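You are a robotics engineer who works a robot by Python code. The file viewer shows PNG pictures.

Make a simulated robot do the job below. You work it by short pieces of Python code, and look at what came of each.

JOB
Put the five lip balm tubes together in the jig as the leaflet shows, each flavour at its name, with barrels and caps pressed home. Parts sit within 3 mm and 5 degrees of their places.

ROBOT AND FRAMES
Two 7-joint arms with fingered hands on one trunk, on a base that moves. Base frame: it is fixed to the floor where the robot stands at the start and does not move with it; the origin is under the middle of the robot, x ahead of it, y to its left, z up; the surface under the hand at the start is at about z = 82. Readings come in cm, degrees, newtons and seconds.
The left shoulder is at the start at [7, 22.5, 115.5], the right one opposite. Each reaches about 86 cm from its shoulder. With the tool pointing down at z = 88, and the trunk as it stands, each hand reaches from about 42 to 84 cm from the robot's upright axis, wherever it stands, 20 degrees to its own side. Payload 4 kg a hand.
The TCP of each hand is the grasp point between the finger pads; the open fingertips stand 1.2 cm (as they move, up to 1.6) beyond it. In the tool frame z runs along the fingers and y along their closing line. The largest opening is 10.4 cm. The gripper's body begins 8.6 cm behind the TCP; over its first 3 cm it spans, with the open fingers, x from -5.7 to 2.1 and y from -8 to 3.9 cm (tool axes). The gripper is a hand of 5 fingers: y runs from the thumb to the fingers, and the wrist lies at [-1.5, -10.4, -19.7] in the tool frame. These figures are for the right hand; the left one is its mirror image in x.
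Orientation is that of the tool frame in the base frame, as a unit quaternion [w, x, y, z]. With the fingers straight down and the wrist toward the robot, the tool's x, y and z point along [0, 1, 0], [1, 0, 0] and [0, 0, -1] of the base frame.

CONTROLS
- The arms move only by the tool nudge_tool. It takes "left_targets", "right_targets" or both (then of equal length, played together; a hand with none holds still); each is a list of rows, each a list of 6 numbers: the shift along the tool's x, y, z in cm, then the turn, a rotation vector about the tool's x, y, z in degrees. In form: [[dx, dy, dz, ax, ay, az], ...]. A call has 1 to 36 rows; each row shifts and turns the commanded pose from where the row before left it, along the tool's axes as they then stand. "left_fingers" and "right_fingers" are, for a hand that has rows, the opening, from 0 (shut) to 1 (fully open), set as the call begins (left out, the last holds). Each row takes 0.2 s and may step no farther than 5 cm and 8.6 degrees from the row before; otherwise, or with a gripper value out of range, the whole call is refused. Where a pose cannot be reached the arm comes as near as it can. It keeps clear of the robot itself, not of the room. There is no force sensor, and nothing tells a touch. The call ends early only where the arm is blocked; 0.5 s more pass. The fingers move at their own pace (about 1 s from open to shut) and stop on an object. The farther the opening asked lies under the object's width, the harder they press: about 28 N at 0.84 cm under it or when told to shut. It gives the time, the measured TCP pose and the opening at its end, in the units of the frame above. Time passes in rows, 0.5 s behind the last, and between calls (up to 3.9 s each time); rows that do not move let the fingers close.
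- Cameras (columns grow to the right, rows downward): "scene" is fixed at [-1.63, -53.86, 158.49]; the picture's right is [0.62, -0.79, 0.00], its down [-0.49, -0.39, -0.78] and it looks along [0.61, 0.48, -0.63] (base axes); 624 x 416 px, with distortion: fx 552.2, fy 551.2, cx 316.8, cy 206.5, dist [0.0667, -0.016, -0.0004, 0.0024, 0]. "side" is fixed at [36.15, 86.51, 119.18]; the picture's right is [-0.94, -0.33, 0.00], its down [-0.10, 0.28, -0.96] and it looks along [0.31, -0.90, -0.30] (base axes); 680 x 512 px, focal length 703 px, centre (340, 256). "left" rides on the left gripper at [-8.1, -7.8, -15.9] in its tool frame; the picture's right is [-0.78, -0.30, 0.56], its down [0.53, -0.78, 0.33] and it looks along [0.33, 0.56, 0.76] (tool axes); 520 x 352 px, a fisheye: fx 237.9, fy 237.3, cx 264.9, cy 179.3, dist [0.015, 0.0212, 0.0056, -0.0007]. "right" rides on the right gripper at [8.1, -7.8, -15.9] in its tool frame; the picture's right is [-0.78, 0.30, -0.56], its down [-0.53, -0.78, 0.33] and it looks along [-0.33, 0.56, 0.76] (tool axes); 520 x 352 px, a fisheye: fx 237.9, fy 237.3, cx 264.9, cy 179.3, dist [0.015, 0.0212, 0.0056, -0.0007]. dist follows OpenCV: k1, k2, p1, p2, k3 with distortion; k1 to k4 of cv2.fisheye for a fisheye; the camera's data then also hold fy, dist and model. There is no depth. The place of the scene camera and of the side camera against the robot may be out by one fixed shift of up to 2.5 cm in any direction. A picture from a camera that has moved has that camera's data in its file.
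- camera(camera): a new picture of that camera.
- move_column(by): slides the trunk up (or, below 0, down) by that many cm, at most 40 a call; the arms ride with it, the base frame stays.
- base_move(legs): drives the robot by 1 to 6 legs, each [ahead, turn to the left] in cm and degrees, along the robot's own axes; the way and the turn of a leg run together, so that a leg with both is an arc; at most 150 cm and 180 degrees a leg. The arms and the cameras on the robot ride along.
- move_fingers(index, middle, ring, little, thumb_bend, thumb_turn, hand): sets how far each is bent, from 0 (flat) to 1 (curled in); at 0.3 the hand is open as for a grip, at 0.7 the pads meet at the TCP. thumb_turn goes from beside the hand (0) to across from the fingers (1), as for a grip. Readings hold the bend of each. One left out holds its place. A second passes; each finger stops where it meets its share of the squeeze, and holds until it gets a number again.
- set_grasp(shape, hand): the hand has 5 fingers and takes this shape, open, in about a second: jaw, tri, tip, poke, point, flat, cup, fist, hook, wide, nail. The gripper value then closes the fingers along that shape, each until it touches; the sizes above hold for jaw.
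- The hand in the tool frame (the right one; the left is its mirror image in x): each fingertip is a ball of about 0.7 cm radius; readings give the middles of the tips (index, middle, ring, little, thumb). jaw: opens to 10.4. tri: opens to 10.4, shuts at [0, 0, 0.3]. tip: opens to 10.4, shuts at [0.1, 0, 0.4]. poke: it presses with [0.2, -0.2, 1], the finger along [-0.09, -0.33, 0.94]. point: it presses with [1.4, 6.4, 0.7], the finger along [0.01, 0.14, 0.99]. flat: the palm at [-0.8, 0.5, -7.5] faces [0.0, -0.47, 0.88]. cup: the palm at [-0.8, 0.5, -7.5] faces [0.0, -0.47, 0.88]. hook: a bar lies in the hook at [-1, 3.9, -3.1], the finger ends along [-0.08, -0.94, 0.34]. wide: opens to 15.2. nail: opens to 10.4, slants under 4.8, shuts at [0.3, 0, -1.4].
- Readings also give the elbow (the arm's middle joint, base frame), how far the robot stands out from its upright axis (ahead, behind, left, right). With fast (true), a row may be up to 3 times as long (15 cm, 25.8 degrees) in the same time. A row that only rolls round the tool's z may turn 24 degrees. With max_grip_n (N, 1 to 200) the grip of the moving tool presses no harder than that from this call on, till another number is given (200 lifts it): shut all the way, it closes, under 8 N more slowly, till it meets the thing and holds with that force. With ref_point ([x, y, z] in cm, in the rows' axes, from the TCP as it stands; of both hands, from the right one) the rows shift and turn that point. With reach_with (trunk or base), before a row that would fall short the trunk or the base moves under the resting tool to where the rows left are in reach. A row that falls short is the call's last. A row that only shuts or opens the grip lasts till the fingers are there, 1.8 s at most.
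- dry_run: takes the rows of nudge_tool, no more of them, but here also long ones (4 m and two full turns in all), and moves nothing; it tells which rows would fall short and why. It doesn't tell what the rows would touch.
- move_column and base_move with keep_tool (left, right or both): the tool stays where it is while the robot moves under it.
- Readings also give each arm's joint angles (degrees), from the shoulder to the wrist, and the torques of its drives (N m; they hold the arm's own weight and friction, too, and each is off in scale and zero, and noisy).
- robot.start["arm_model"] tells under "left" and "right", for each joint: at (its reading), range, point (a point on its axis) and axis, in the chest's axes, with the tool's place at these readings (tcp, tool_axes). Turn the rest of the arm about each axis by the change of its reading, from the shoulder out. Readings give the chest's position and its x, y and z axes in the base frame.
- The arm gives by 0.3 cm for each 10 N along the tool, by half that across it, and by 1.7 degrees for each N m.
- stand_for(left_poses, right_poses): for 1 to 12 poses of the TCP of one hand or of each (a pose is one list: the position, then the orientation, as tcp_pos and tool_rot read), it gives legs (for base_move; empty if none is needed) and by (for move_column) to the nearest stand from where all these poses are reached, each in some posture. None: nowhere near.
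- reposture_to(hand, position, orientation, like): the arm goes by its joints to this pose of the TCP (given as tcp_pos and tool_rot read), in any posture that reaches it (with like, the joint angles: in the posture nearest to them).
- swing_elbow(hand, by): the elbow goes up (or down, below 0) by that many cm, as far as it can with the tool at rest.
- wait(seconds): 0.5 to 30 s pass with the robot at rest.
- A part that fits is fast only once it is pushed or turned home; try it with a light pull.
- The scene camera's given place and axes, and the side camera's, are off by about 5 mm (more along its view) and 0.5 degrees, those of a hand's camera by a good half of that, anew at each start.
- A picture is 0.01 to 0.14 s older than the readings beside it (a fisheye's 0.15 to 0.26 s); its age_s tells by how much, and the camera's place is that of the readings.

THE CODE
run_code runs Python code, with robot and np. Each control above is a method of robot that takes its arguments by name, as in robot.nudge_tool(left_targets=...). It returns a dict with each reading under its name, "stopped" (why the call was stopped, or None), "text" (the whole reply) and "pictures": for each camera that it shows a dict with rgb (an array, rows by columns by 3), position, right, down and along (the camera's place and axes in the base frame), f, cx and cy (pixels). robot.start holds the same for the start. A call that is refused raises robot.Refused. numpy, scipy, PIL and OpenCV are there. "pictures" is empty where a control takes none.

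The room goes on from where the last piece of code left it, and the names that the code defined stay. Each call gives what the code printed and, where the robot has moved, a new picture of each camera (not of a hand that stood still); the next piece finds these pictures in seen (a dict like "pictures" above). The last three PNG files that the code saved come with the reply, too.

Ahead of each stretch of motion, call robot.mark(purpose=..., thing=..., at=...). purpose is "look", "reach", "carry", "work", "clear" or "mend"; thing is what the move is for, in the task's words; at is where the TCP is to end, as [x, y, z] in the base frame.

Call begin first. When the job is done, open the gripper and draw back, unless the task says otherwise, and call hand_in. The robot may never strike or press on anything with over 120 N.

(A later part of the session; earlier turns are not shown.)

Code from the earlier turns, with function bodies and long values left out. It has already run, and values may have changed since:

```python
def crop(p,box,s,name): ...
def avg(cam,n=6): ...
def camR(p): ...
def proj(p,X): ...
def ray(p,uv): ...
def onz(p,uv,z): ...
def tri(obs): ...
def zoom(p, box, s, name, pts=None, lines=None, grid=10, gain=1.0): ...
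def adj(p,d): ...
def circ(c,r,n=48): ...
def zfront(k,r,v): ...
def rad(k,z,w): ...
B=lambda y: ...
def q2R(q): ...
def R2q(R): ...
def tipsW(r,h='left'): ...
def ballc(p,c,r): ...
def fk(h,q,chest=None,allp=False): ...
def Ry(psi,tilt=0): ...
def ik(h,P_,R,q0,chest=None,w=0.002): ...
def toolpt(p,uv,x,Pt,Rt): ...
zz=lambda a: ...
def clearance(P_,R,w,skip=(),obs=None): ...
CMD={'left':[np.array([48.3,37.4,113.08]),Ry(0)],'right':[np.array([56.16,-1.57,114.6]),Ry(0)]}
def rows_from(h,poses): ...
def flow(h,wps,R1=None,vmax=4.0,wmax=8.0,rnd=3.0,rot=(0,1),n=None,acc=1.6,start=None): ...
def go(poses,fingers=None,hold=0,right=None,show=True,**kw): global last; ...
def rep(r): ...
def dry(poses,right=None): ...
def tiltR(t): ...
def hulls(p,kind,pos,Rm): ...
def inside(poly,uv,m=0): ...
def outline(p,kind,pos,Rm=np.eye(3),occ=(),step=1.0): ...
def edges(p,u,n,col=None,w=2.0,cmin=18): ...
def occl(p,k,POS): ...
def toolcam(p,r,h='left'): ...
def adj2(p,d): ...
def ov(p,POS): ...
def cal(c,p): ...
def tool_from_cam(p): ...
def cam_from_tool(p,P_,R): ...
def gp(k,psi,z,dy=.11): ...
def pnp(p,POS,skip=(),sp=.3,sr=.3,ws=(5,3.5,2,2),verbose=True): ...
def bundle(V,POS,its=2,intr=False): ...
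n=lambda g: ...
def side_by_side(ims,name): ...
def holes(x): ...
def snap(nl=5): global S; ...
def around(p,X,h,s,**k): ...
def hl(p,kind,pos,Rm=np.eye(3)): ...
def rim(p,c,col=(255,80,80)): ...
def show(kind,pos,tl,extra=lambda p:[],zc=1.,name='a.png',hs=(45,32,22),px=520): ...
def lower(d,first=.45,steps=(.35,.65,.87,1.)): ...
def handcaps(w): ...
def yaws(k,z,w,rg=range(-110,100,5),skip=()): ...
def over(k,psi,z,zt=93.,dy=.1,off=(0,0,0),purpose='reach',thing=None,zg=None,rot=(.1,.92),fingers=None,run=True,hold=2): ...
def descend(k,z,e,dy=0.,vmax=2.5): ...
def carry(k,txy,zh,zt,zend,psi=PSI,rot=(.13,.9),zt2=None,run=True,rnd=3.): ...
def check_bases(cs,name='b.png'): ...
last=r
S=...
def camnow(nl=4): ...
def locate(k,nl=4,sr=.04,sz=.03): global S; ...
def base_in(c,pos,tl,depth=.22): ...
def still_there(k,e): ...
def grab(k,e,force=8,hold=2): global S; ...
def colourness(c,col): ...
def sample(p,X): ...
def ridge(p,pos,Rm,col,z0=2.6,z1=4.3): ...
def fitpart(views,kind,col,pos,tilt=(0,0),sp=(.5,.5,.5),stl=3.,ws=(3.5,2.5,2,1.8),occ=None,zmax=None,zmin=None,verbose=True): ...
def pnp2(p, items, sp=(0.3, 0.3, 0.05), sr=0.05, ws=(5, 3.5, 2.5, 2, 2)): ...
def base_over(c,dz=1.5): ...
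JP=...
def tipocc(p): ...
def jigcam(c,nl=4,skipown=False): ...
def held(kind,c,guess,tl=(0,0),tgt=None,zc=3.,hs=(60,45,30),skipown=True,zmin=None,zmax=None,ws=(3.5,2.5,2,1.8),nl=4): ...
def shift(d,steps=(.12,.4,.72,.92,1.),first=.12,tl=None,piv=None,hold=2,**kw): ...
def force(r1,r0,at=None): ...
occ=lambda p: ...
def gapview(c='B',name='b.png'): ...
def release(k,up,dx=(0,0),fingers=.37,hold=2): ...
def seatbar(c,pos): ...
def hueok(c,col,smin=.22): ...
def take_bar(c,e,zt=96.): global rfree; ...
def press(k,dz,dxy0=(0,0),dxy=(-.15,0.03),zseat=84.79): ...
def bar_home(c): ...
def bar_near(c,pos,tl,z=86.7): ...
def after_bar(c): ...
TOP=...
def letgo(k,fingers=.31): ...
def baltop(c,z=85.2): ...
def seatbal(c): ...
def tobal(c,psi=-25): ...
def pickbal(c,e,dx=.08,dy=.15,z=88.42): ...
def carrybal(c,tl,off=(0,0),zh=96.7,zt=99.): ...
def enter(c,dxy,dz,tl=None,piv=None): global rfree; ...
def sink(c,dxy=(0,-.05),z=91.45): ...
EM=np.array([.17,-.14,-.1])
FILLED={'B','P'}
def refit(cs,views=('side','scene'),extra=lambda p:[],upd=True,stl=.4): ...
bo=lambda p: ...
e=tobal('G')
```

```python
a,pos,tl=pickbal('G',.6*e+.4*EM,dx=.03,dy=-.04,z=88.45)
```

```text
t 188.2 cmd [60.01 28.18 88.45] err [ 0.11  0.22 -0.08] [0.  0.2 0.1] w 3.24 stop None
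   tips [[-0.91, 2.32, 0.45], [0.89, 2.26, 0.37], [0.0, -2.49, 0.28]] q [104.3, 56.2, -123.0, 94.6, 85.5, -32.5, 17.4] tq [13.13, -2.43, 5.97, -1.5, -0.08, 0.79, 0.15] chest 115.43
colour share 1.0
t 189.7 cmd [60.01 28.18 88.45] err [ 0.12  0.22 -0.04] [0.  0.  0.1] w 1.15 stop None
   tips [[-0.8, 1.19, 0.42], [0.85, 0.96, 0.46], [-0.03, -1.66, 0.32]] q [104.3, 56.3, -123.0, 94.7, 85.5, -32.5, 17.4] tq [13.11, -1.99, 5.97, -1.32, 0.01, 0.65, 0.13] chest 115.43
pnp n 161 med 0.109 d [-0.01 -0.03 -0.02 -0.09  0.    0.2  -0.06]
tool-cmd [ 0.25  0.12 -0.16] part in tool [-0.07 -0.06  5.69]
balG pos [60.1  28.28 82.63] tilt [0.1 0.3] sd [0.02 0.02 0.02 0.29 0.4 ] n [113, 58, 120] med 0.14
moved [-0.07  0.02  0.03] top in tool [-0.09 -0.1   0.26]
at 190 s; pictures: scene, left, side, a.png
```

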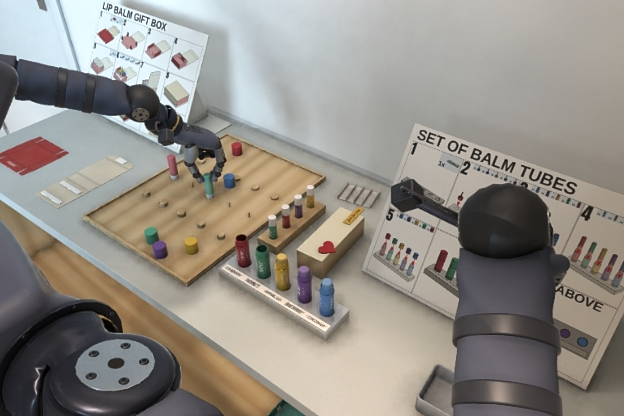

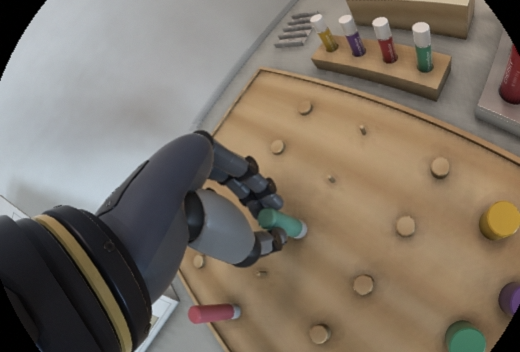

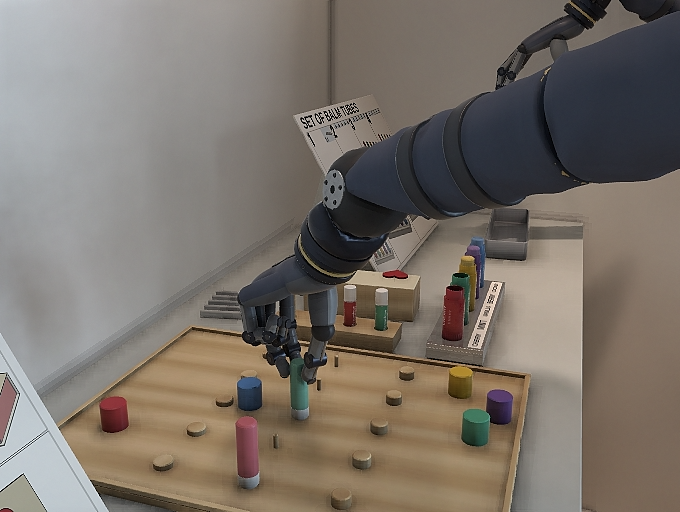

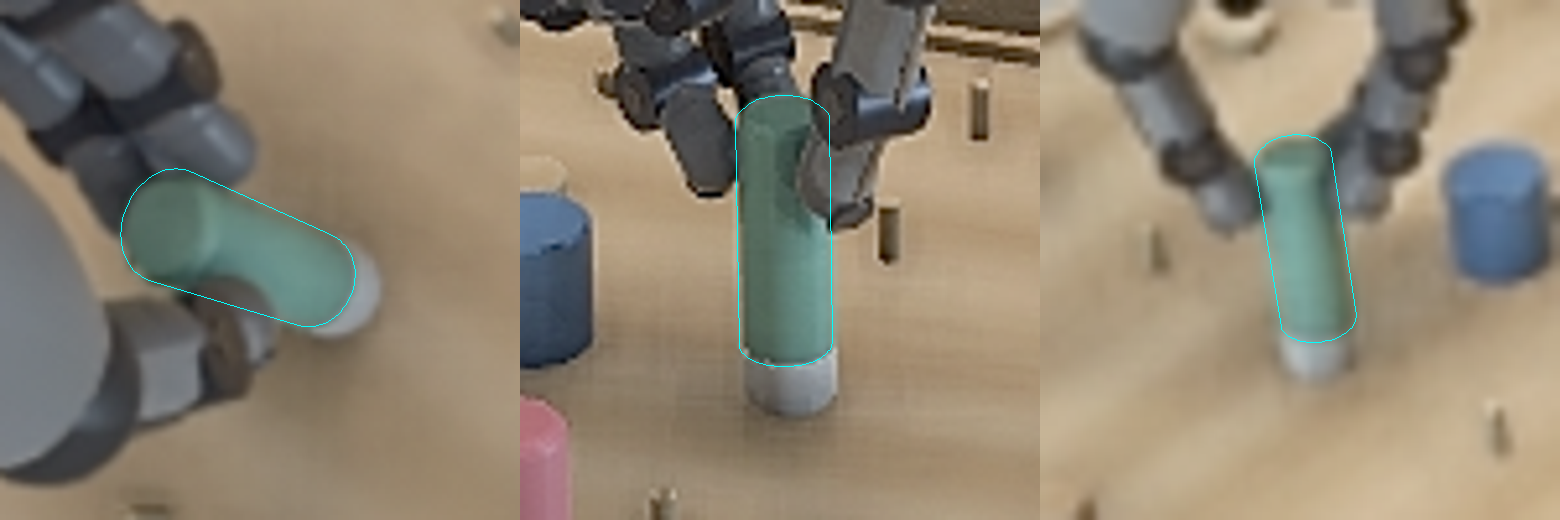

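```python
pos,tl=carrybal('G',(-.6,1.5),off=(-.08,.02),zh=96.8)
```

```text
12 rows, stick clearance 2.7
t 192.7 cmd [48.68  1.03 96.8 ] err [ 0.16  0.22 -0.16] [-0.1 -0.1  0.3] w 0.86 stop None
   tips [[-0.82, 1.1, 0.36], [0.91, 1.05, 0.4], [0.11, -1.61, 0.33]] q [112.8, 27.1, -113.0, 118.8, 62.4, -57.3, 78.9] tq [13.35, 0.09, 5.1, -2.23, -0.61, 0.16, 0.09] chest 115.37
pnp n 289 med 0.188 d [-0.06 -0.13  0.06  0.29 -0.02  0.34]
balG pos [48.86  0.95 90.88] tilt [-2.3 -0.4] sd [0.03 0.08 0.02 1.26 0.64] n [110, 36] med 0.11
balG pos [48.84  0.97 90.89] tilt [-1.9  0.1] sd [0.03 0.07 0.02 0.86 0.49] n [110, 38, 37] med 0.14
off [0.13 0.07 0.53] part-cmd [ 0.15 -0.06 -5.91]
at 193 s; pictures: scene, left, side, a.png
```

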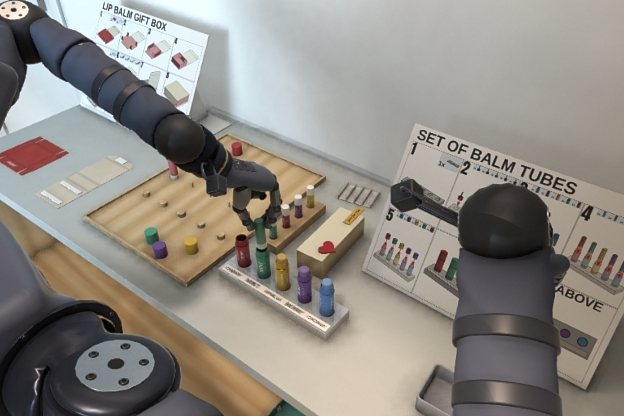

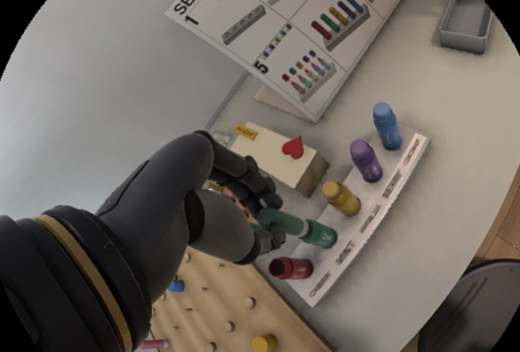

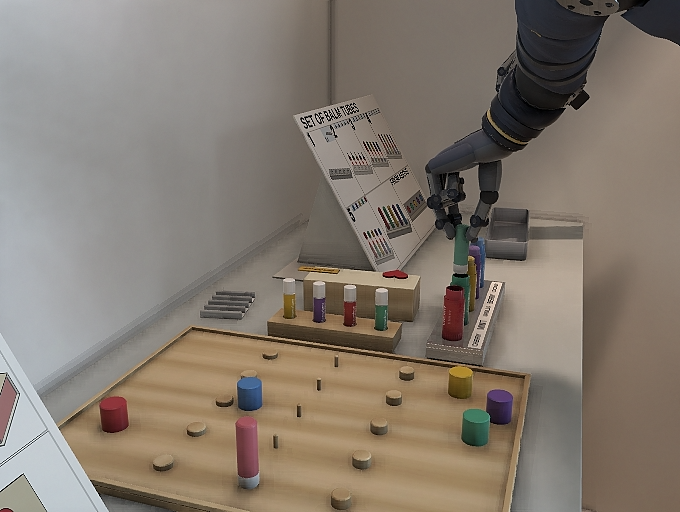

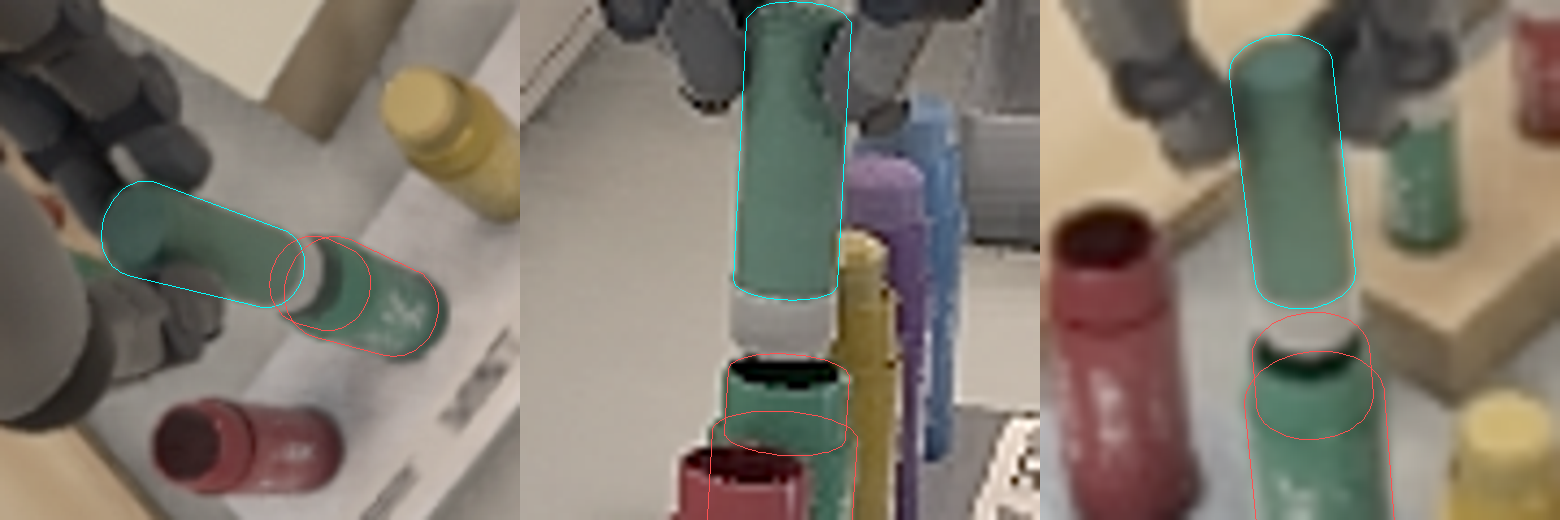

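```python
rfree=last
shift((-.16,.02,-1.35),steps=(.08,.2,.45,.75,1.),first=.2,hold=1,tl=(-1.8,-.1),piv=pos)
print(force(last,rfree))
snap(1);pos,tl=fitpart([S['side'],S['scene']],'bal','G',np.r_[TOP['G'],CMD['left'][0][2]-5.75],(0,0),occ=tipocc)
print('off',np.round(pos-np.r_[TOP['G'],90.36],2),'part-cmd',np.round(pos-CMD['left'][0],2));show('bal',pos,tl,zc=1.5,hs=(60,36,26))
```

```text
t 194.0 cmd [48.53  0.86 95.45] err [ 0.16  0.05 -0.29] [-0.1  0.3  0.3] w 0.87 stop None
   tips [[-0.86, 1.14, 0.33], [0.91, 1.05, 0.4], [0.11, -1.61, 0.33]] q [112.1, 24.7, -114.6, 118.2, 61.1, -57.9, 80.3] tq [13.2, 0.09, 5.24, -2.04, -0.68, 0.02, 0.16] chest 115.52
(array([ 0. , -0.2, -0.3]), array([-0.25, -0.08,  0.12,  0.22, -0.06, -0.1 ,  0.08]))
balG pos [48.67  0.81 89.57] tilt [ 0.1 -0.2] sd [0.04 0.15 0.03 1.88 0.76] n [107, 23] med 0.17
off [-0.03 -0.09 -0.79] part-cmd [ 0.14 -0.05 -5.88]
at 194 s; pictures: scene, left, side, a.png
```

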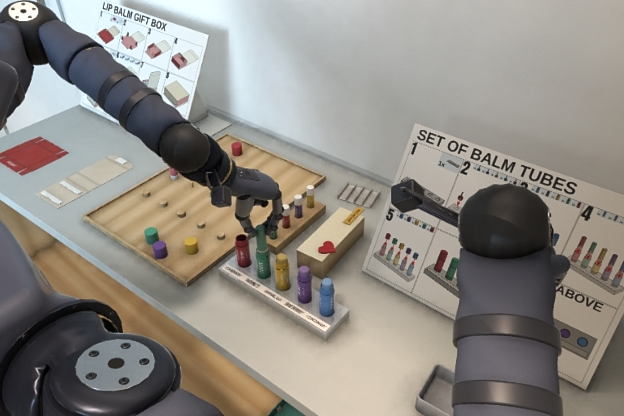

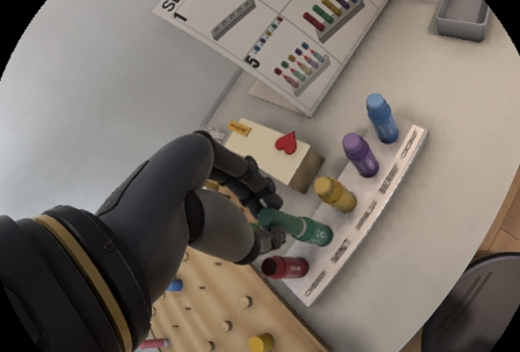

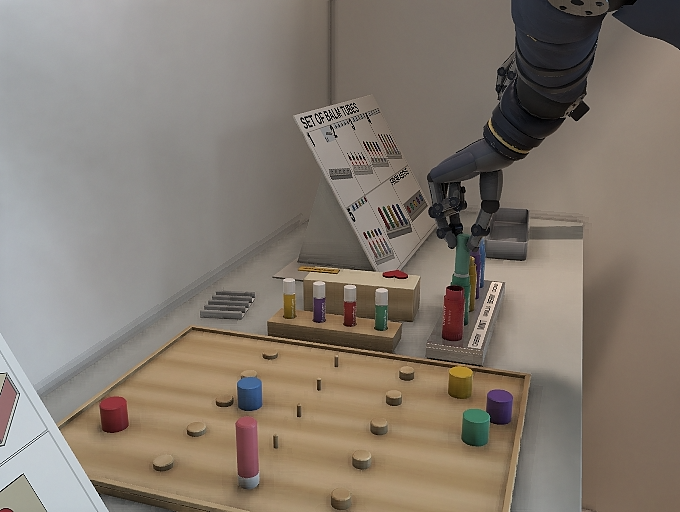

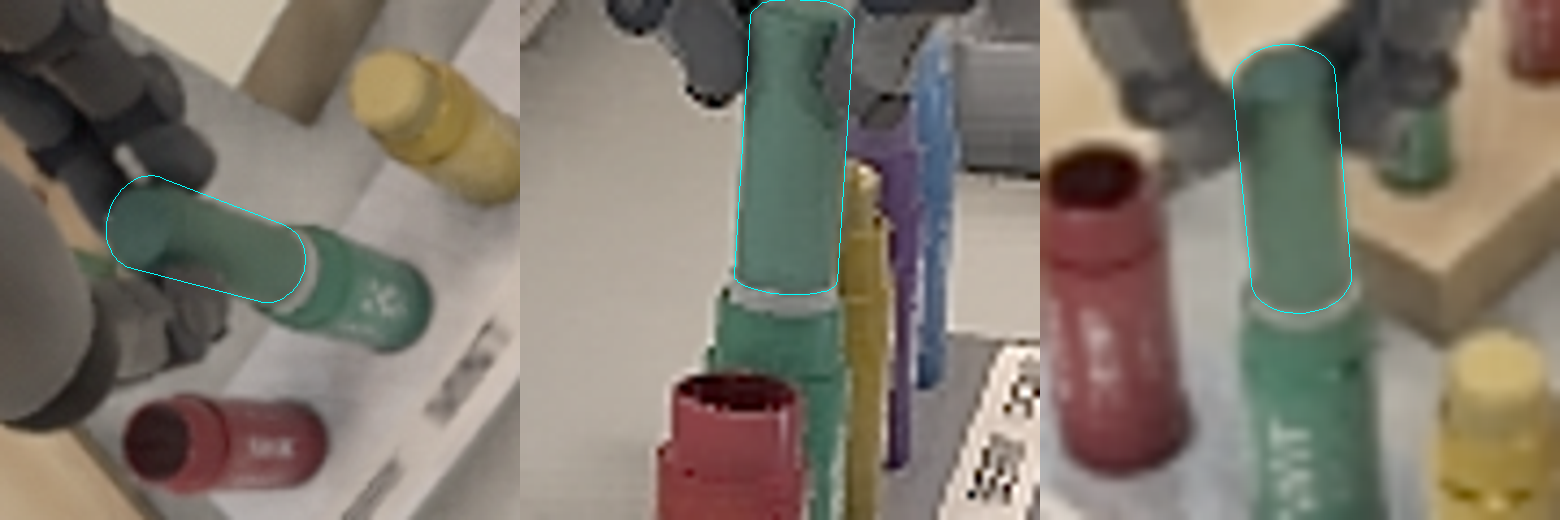

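```python
pos=sink('G',(0,.08),z=91.7);FILLED.add('G');refit('G',views=('side','scene','left'))
```

```text
t 195.5 cmd [48.53  0.94 91.7 ] err [0.28 0.08 0.09] [-0.1  0.1  0.3] w 0.93 stop None
   tips [[-0.86, 1.14, 0.33], [0.95, 0.9, 0.46], [0.05, -1.57, 0.33]] q [107.2, 24.0, -116.3, 117.7, 54.2, -57.7, 83.5] tq [11.87, -0.69, 4.55, -1.33, -0.26, 0.05, 0.19] chest 115.53
(array([ 1.4, -0.1,  1.9]), array([-0.37, -0.41,  0.2 ,  0.16, -0.03, -0.18,  0.11]))
t 197.1 cmd [48.53  0.94 91.7 ] err [ 0.02 -0.04 -0.22] [-0.1  0.3  0.3] w 3.39 stop None
   tips [[-0.88, 2.34, 0.39], [0.91, 2.33, 0.46], [-0.04, -2.45, 0.37]] q [107.0, 24.0, -116.3, 117.7, 54.2, -57.7, 83.5] tq [13.8, 0.11, 5.2, -1.81, -0.59, -0.01, 0.12] chest 115.52
pnp n 317 med 0.208 d [-0.31 -0.02 -0.18  0.   -0.93  0.37]
balG pos [48.6   0.92 85.26] tilt [0.  0.2] sd [0.15 0.11 0.03 1.13 1.49] n [21, 25, 56] med 0.2
top [48.62  0.92 91.44]
fullG pos [48.74  0.94 83.42] tilt [-0.  -0.4] sd [0.04 0.04 0.03 0.35 0.41] n [77, 57, 69] med 0.27
   top [48.69  0.95 90.39] was [48.7  0.9]
at 197 s; pictures: scene, left, side, a.png
```

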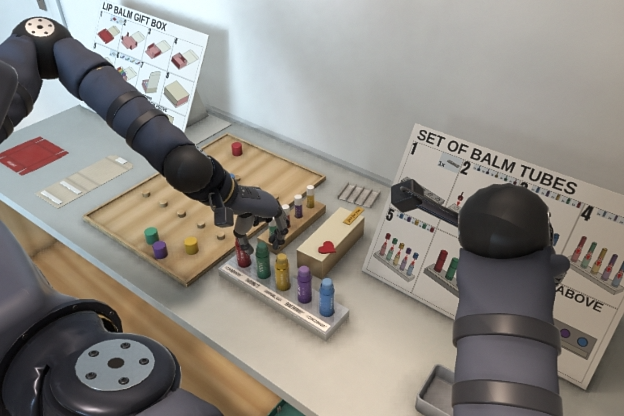

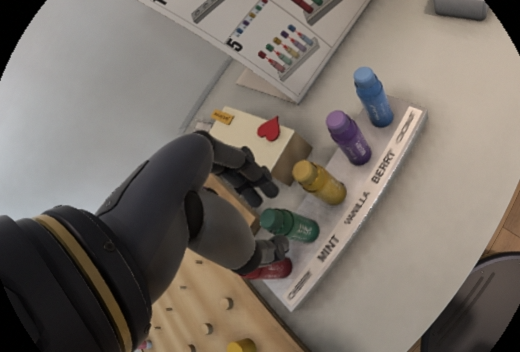

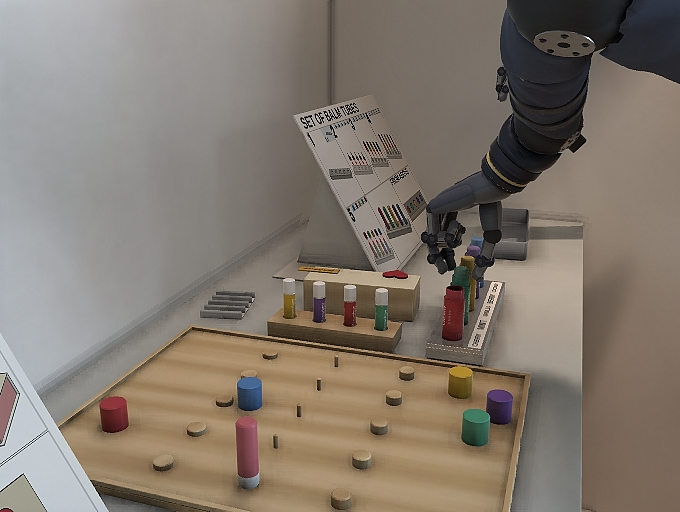

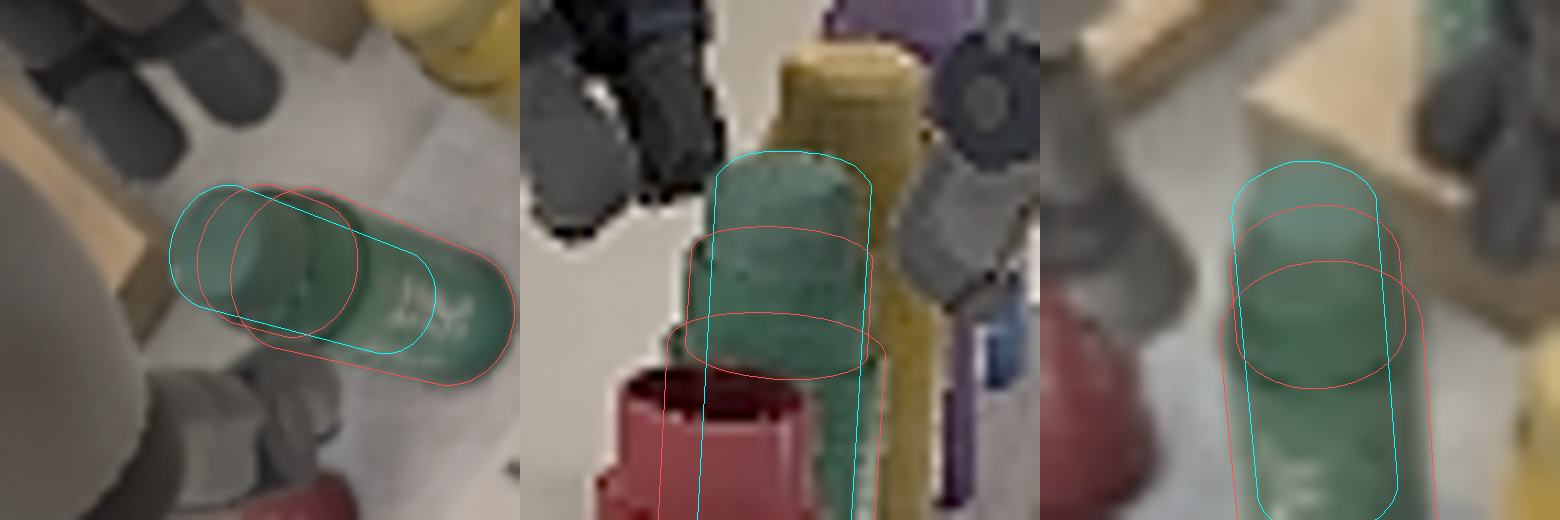

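```python
e=tobal('R')
```

```text
13 rows [np.float64(1.2), np.float64(2.9), np.float64(3.8), np.float64(5.2), np.float64(7.7), np.float64(9.8), np.float64(10.1), np.float64(9.9), np.float64(8.5), np.float64(5.4), np.float64(3.8), np.float64(1.9), np.float64(1.2)]
t 200.3 cmd [59.73 40.44 90.7 ] err [ 0.01 -0.06 -0.16] [0.  0.2 0.1] w 3.38 stop None
   tips [[-0.88, 2.34, 0.39], [0.91, 2.33, 0.46], [-0.04, -2.45, 0.37]] q [103.2, 66.9, -117.3, 84.3, 105.9, -39.4, -14.8] tq [11.32, -3.23, 6.02, -1.68, 0.22, 0.82, 0.09] chest 115.42
pnp n 175 med 0.086 d [ 0.07  0.08 -0.01  0.01  0.19  0.21 -0.14]
tool-cmd [ 0.15 -0.01 -0.31] [0.02 0.27 0.26] tool-reading [ 0.15  0.04 -0.15] part in tool [-0.09  0.18  7.79]
at 200 s; pictures: scene, left, side, a.png
```

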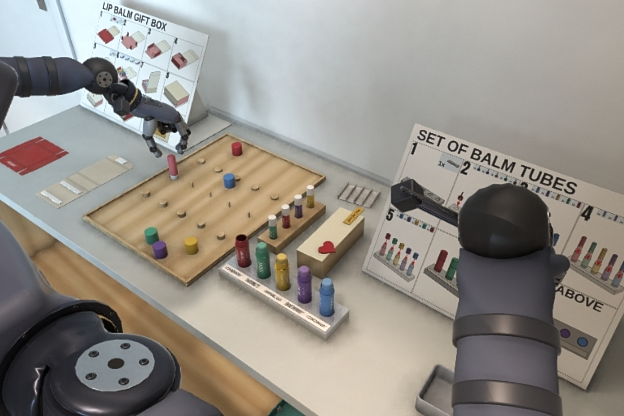

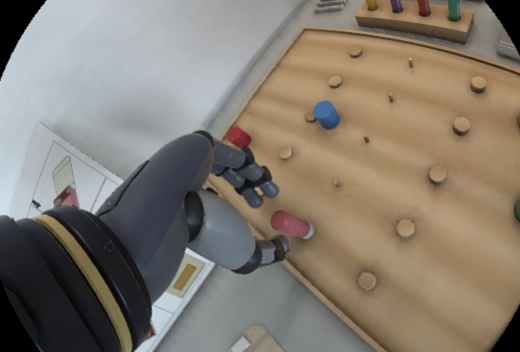

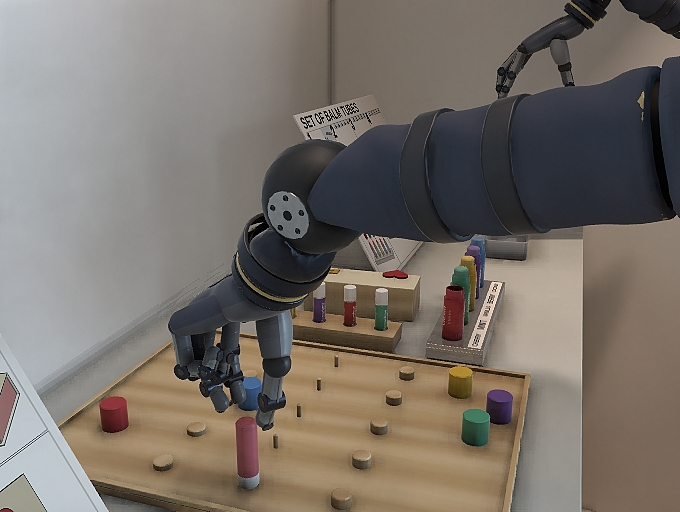

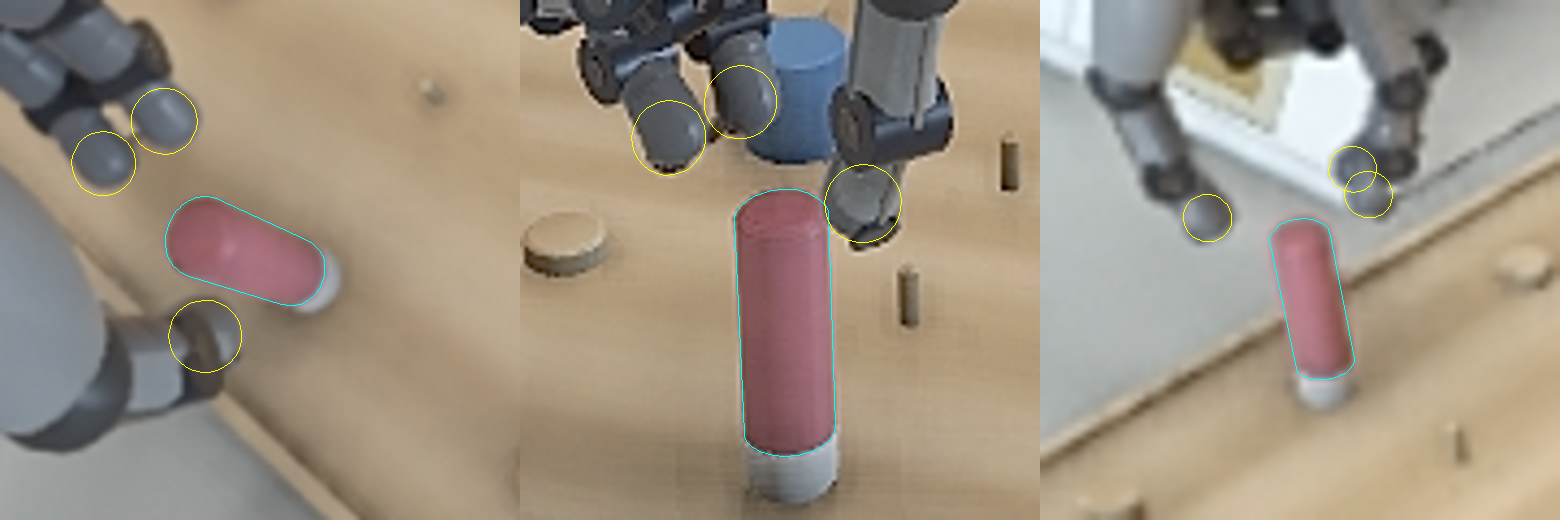

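```python
a,pos,tl=pickbal('R',.8*e+.2*EM,dx=.03,dy=-.04,z=88.5)
```

```text
t 201.3 cmd [59.85 40.26 88.5 ] err [-0.03  0.07 -0.11] [0.1 0.2 0.1] w 3.38 stop None
   tips [[-0.88, 2.34, 0.39], [0.91, 2.33, 0.46], [-0.04, -2.45, 0.37]] q [102.6, 65.7, -120.4, 83.5, 107.5, -35.9, -15.8] tq [12.06, -2.0, 5.64, -1.26, 0.12, 0.76, 0.14] chest 115.26
colour share 1.0
t 203.2 cmd [59.85 40.26 88.5 ] err [-0.04  0.08 -0.1 ] [0.1 0.2 0.1] w 1.32 stop None
   tips [[-0.9, 1.03, 0.4], [0.85, 1.13, 0.45], [0.02, -1.61, 0.17]] q [102.7, 65.8, -120.4, 83.6, 107.4, -35.9, -15.8] tq [11.95, -2.8, 6.05, -1.57, 0.24, 0.68, 0.08] chest 115.26
pnp n 113 med 0.068 d [ 0.07  0.    0.   -0.    0.19  0.24 -0.12]
tool-cmd [ 0.12  0.05 -0.24] part in tool [-0.02  0.06  5.66]
balR pos [59.9  40.28 82.65] tilt [-0.1 -0.1] sd [0.01 0.02 0.01 0.26 0.25] n [169, 55, 116] med 0.11
moved [-0.08  0.02  0.05] top in tool [-0.04 -0.05  0.21]
at 203 s; pictures: scene, left, side, a.png
```

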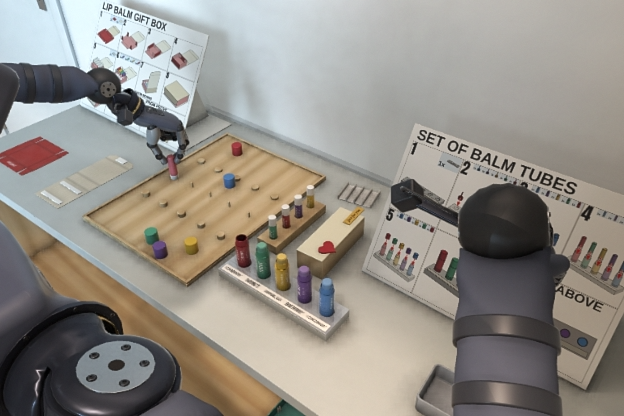

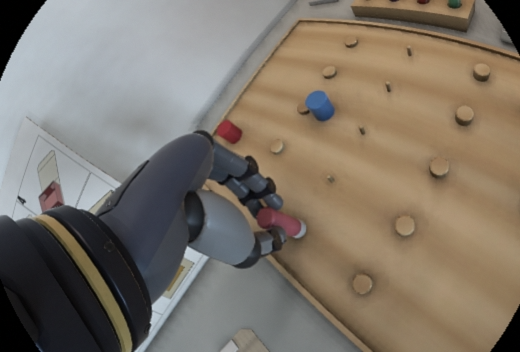

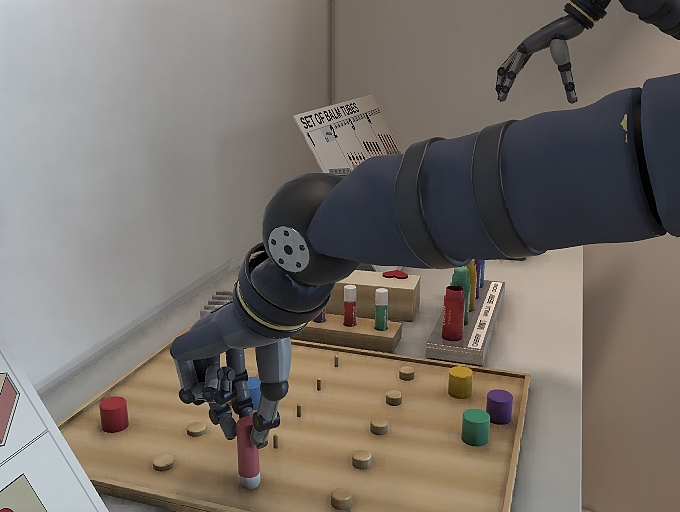

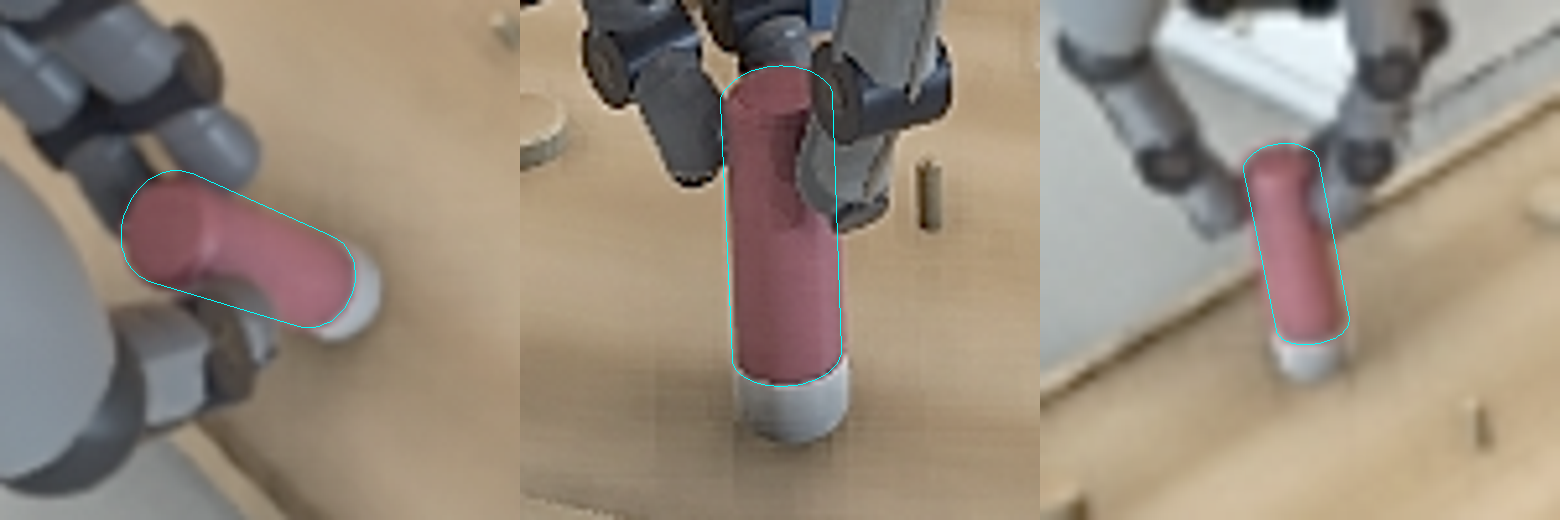

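```python
pos,tl=carrybal('R',(-1.3,1.1),off=(-.03,.1),zh=96.85)
```

```text
14 rows, stick clearance 2.99
t 206.6 cmd [48.48  6.09 96.85] err [ 0.22  0.03 -0.12] [-0.3  0.1  0.2] w 1.22 stop None
   tips [[-0.9, 1.03, 0.4], [0.85, 1.13, 0.45], [0.02, -1.61, 0.17]] q [114.5, 35.5, -115.4, 122.6, 62.9, -55.4, 73.7] tq [12.8, -0.41, 5.07, -2.08, -0.51, 0.24, 0.04] chest 115.23
pnp n 325 med 0.191 d [-0.13 -0.05 -0.09 -0.02 -0.02  0.36]
balR pos [48.78  6.22 90.95] tilt [ 1.6 -0.7] sd [0.03 0.06 0.02 1.01 0.6 ] n [121, 68] med 0.11
balR pos [48.77  6.2  90.93] tilt [ 1.7 -0.7] sd [0.02 0.02 0.02 0.33 0.39] n [119, 68, 108] med 0.17
off [0.22 0.16 0.57] part-cmd [ 0.29  0.11 -5.92]
at 207 s; pictures: scene, left, side, a.png
```

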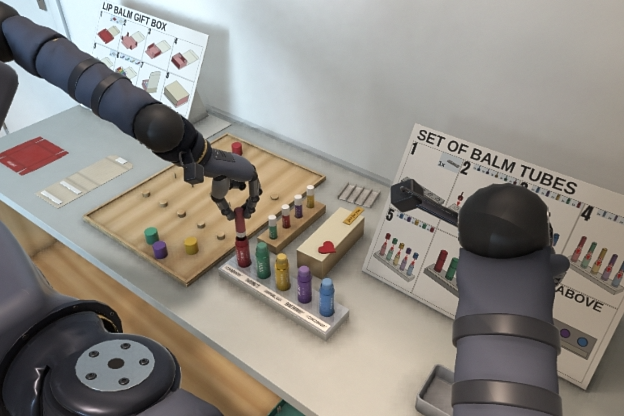

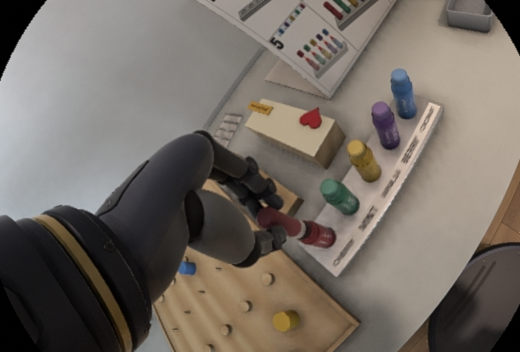

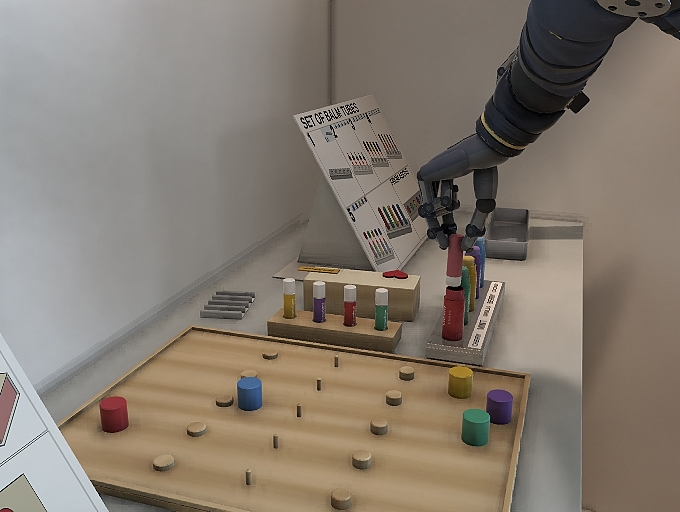

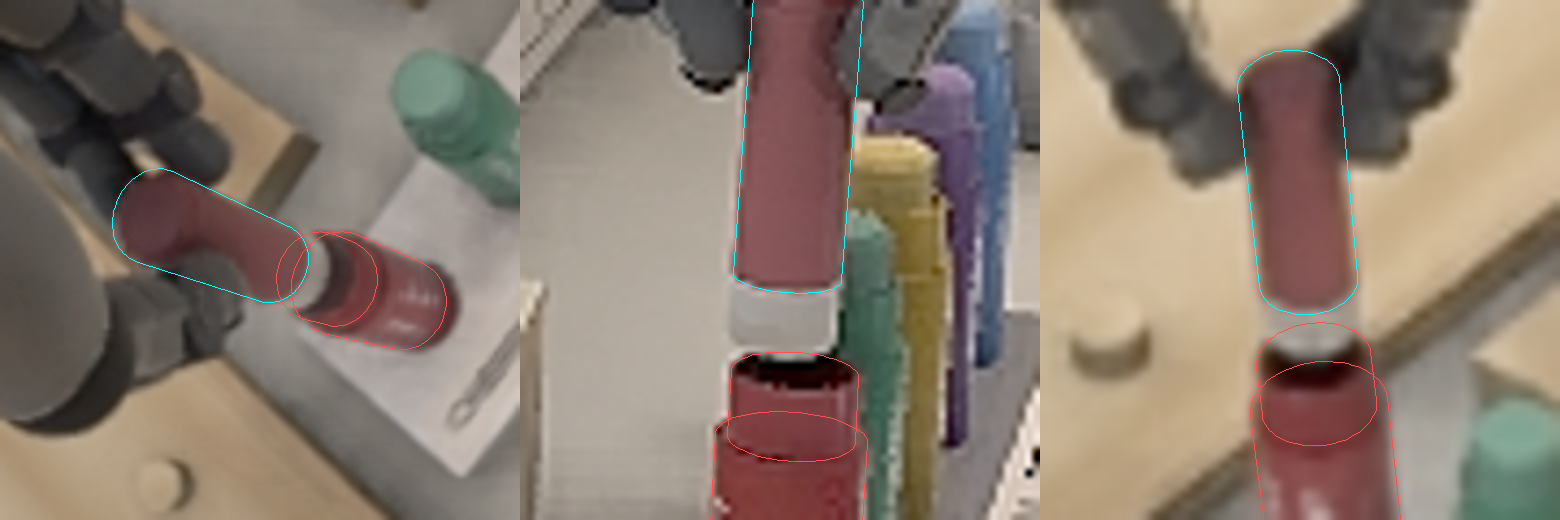

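```python
rfree=last
shift((-.21,-.17,-1.35),steps=(.04,.12,.35,.7,1.),first=.12,hold=1,tl=(1.6,-.7),piv=pos)
print(force(last,rfree))
snap(1);pos,tl=fitpart([S['side'],S['scene']],'bal','R',np.r_[TOP['R'],CMD['left'][0][2]-5.8],(0,0),occ=tipocc)
print('off',np.round(pos-np.r_[TOP['R'],90.36],2),'part-cmd',np.round(pos-CMD['left'][0],2));show('bal',pos,tl,zc=1.5,hs=(60,36,26))
```

```text
t 208.0 cmd [48.35  6.08 95.5 ] err [ 0.23  0.19 -0.08] [ 0.3 -0.   0.2] w 1.23 stop None
   tips [[-0.9, 1.03, 0.4], [0.95, 1.11, 0.24], [-0.03, -1.59, 0.31]] q [112.3, 36.1, -115.8, 122.7, 60.6, -54.3, 74.6] tq [12.69, -0.46, 5.22, -1.79, -0.6, 0.18, 0.13] chest 115.23
(array([ 0. ,  0.1, -0.2]), array([-0.17, -0.02,  0.06,  0.29, -0.08, -0.09,  0.08]))
balR pos [48.78  6.34 89.63] tilt [ 2.6 -1.2] sd [0.03 0.07 0.02 1.08 0.57] n [120, 53] med 0.12
off [ 0.22  0.3  -0.73] part-cmd [ 0.43  0.26 -5.88]
at 208 s; pictures: scene, left, side, a.png
```

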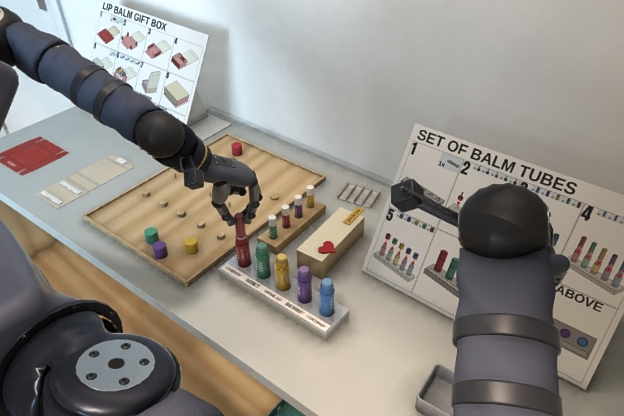

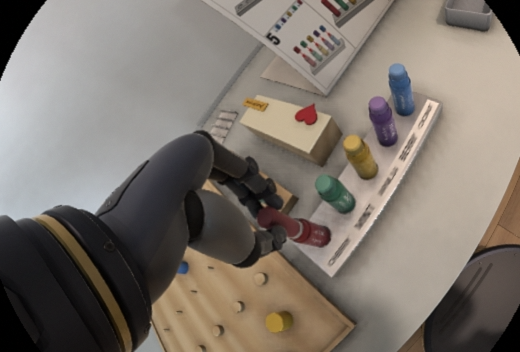

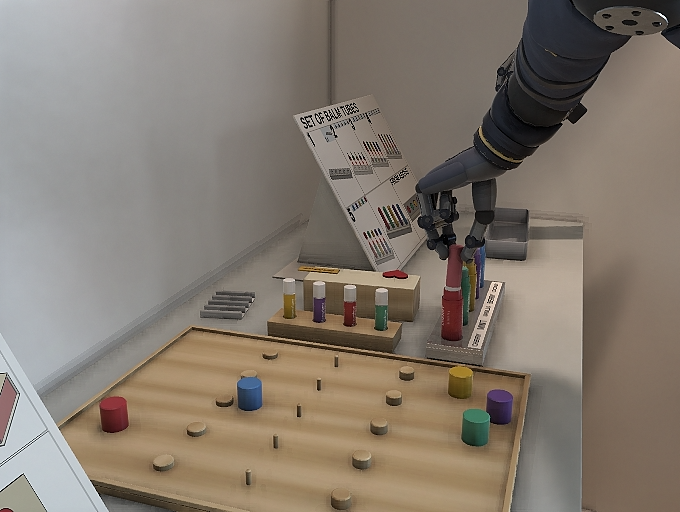

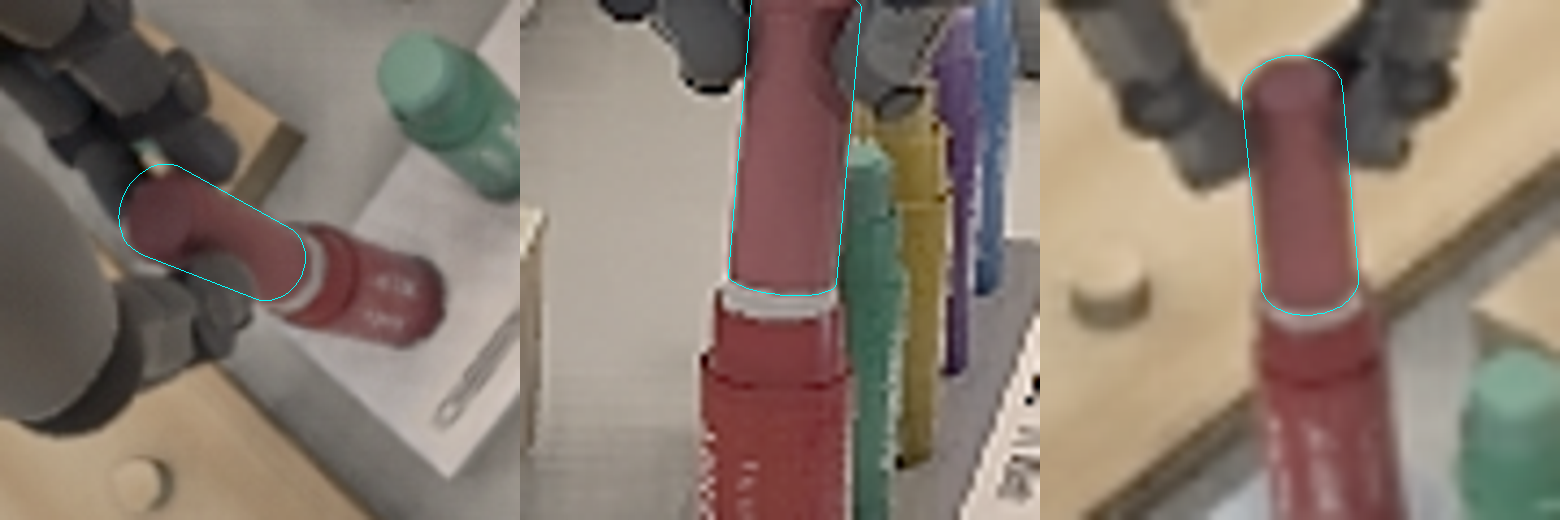

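```python
shift((-.19,-.3,-1.1),steps=(.04,.15,.45,.8,1.),first=.15,hold=1,tl=(2.3,-1.1),piv=pos)
print(force(last,rfree))
snap(1);pos,tl=fitpart([S['side'],S['scene']],'bal','R',np.r_[TOP['R'],CMD['left'][0][2]-5.8],(0,0),occ=tipocc,zmin=2.3)
print('off',np.round(pos-np.r_[TOP['R'],90.36],2),'part-cmd',np.round(pos-CMD['left'][0],2));show('bal',pos,tl,lambda p:[(l,(255,80,80)) for l in hl(p,'tube',JP['R'])],zc=1.,hs=(60,40,28))
```

```text
t 209.3 cmd [48.27  6.02 94.42] err [ 0.18  0.12 -0.18] [ 0.  -0.3  0.2] w 1.23 stop None
   tips [[-0.9, 1.03, 0.4], [0.9, 1.09, 0.46], [0.12, -1.59, 0.31]] q [110.0, 37.8, -115.8, 122.9, 58.6, -52.1, 75.4] tq [12.52, -0.53, 5.35, -1.39, -0.61, 0.34, 0.16] chest 115.23
(array([ 0.3,  0.8, -0.1]), array([-0.26,  0.18,  0.05,  0.48, -0.14, -0.09,  0.09]))
balR pos [48.4   5.89 88.59] tilt [-1.4  0.8] sd [0.06 0.11 0.02 1.5  0.93] n [69, 36] med 0.14
off [-0.16 -0.14 -1.77] part-cmd [ 0.13 -0.12 -5.83]
at 209 s; pictures: scene, left, side, a.png
```

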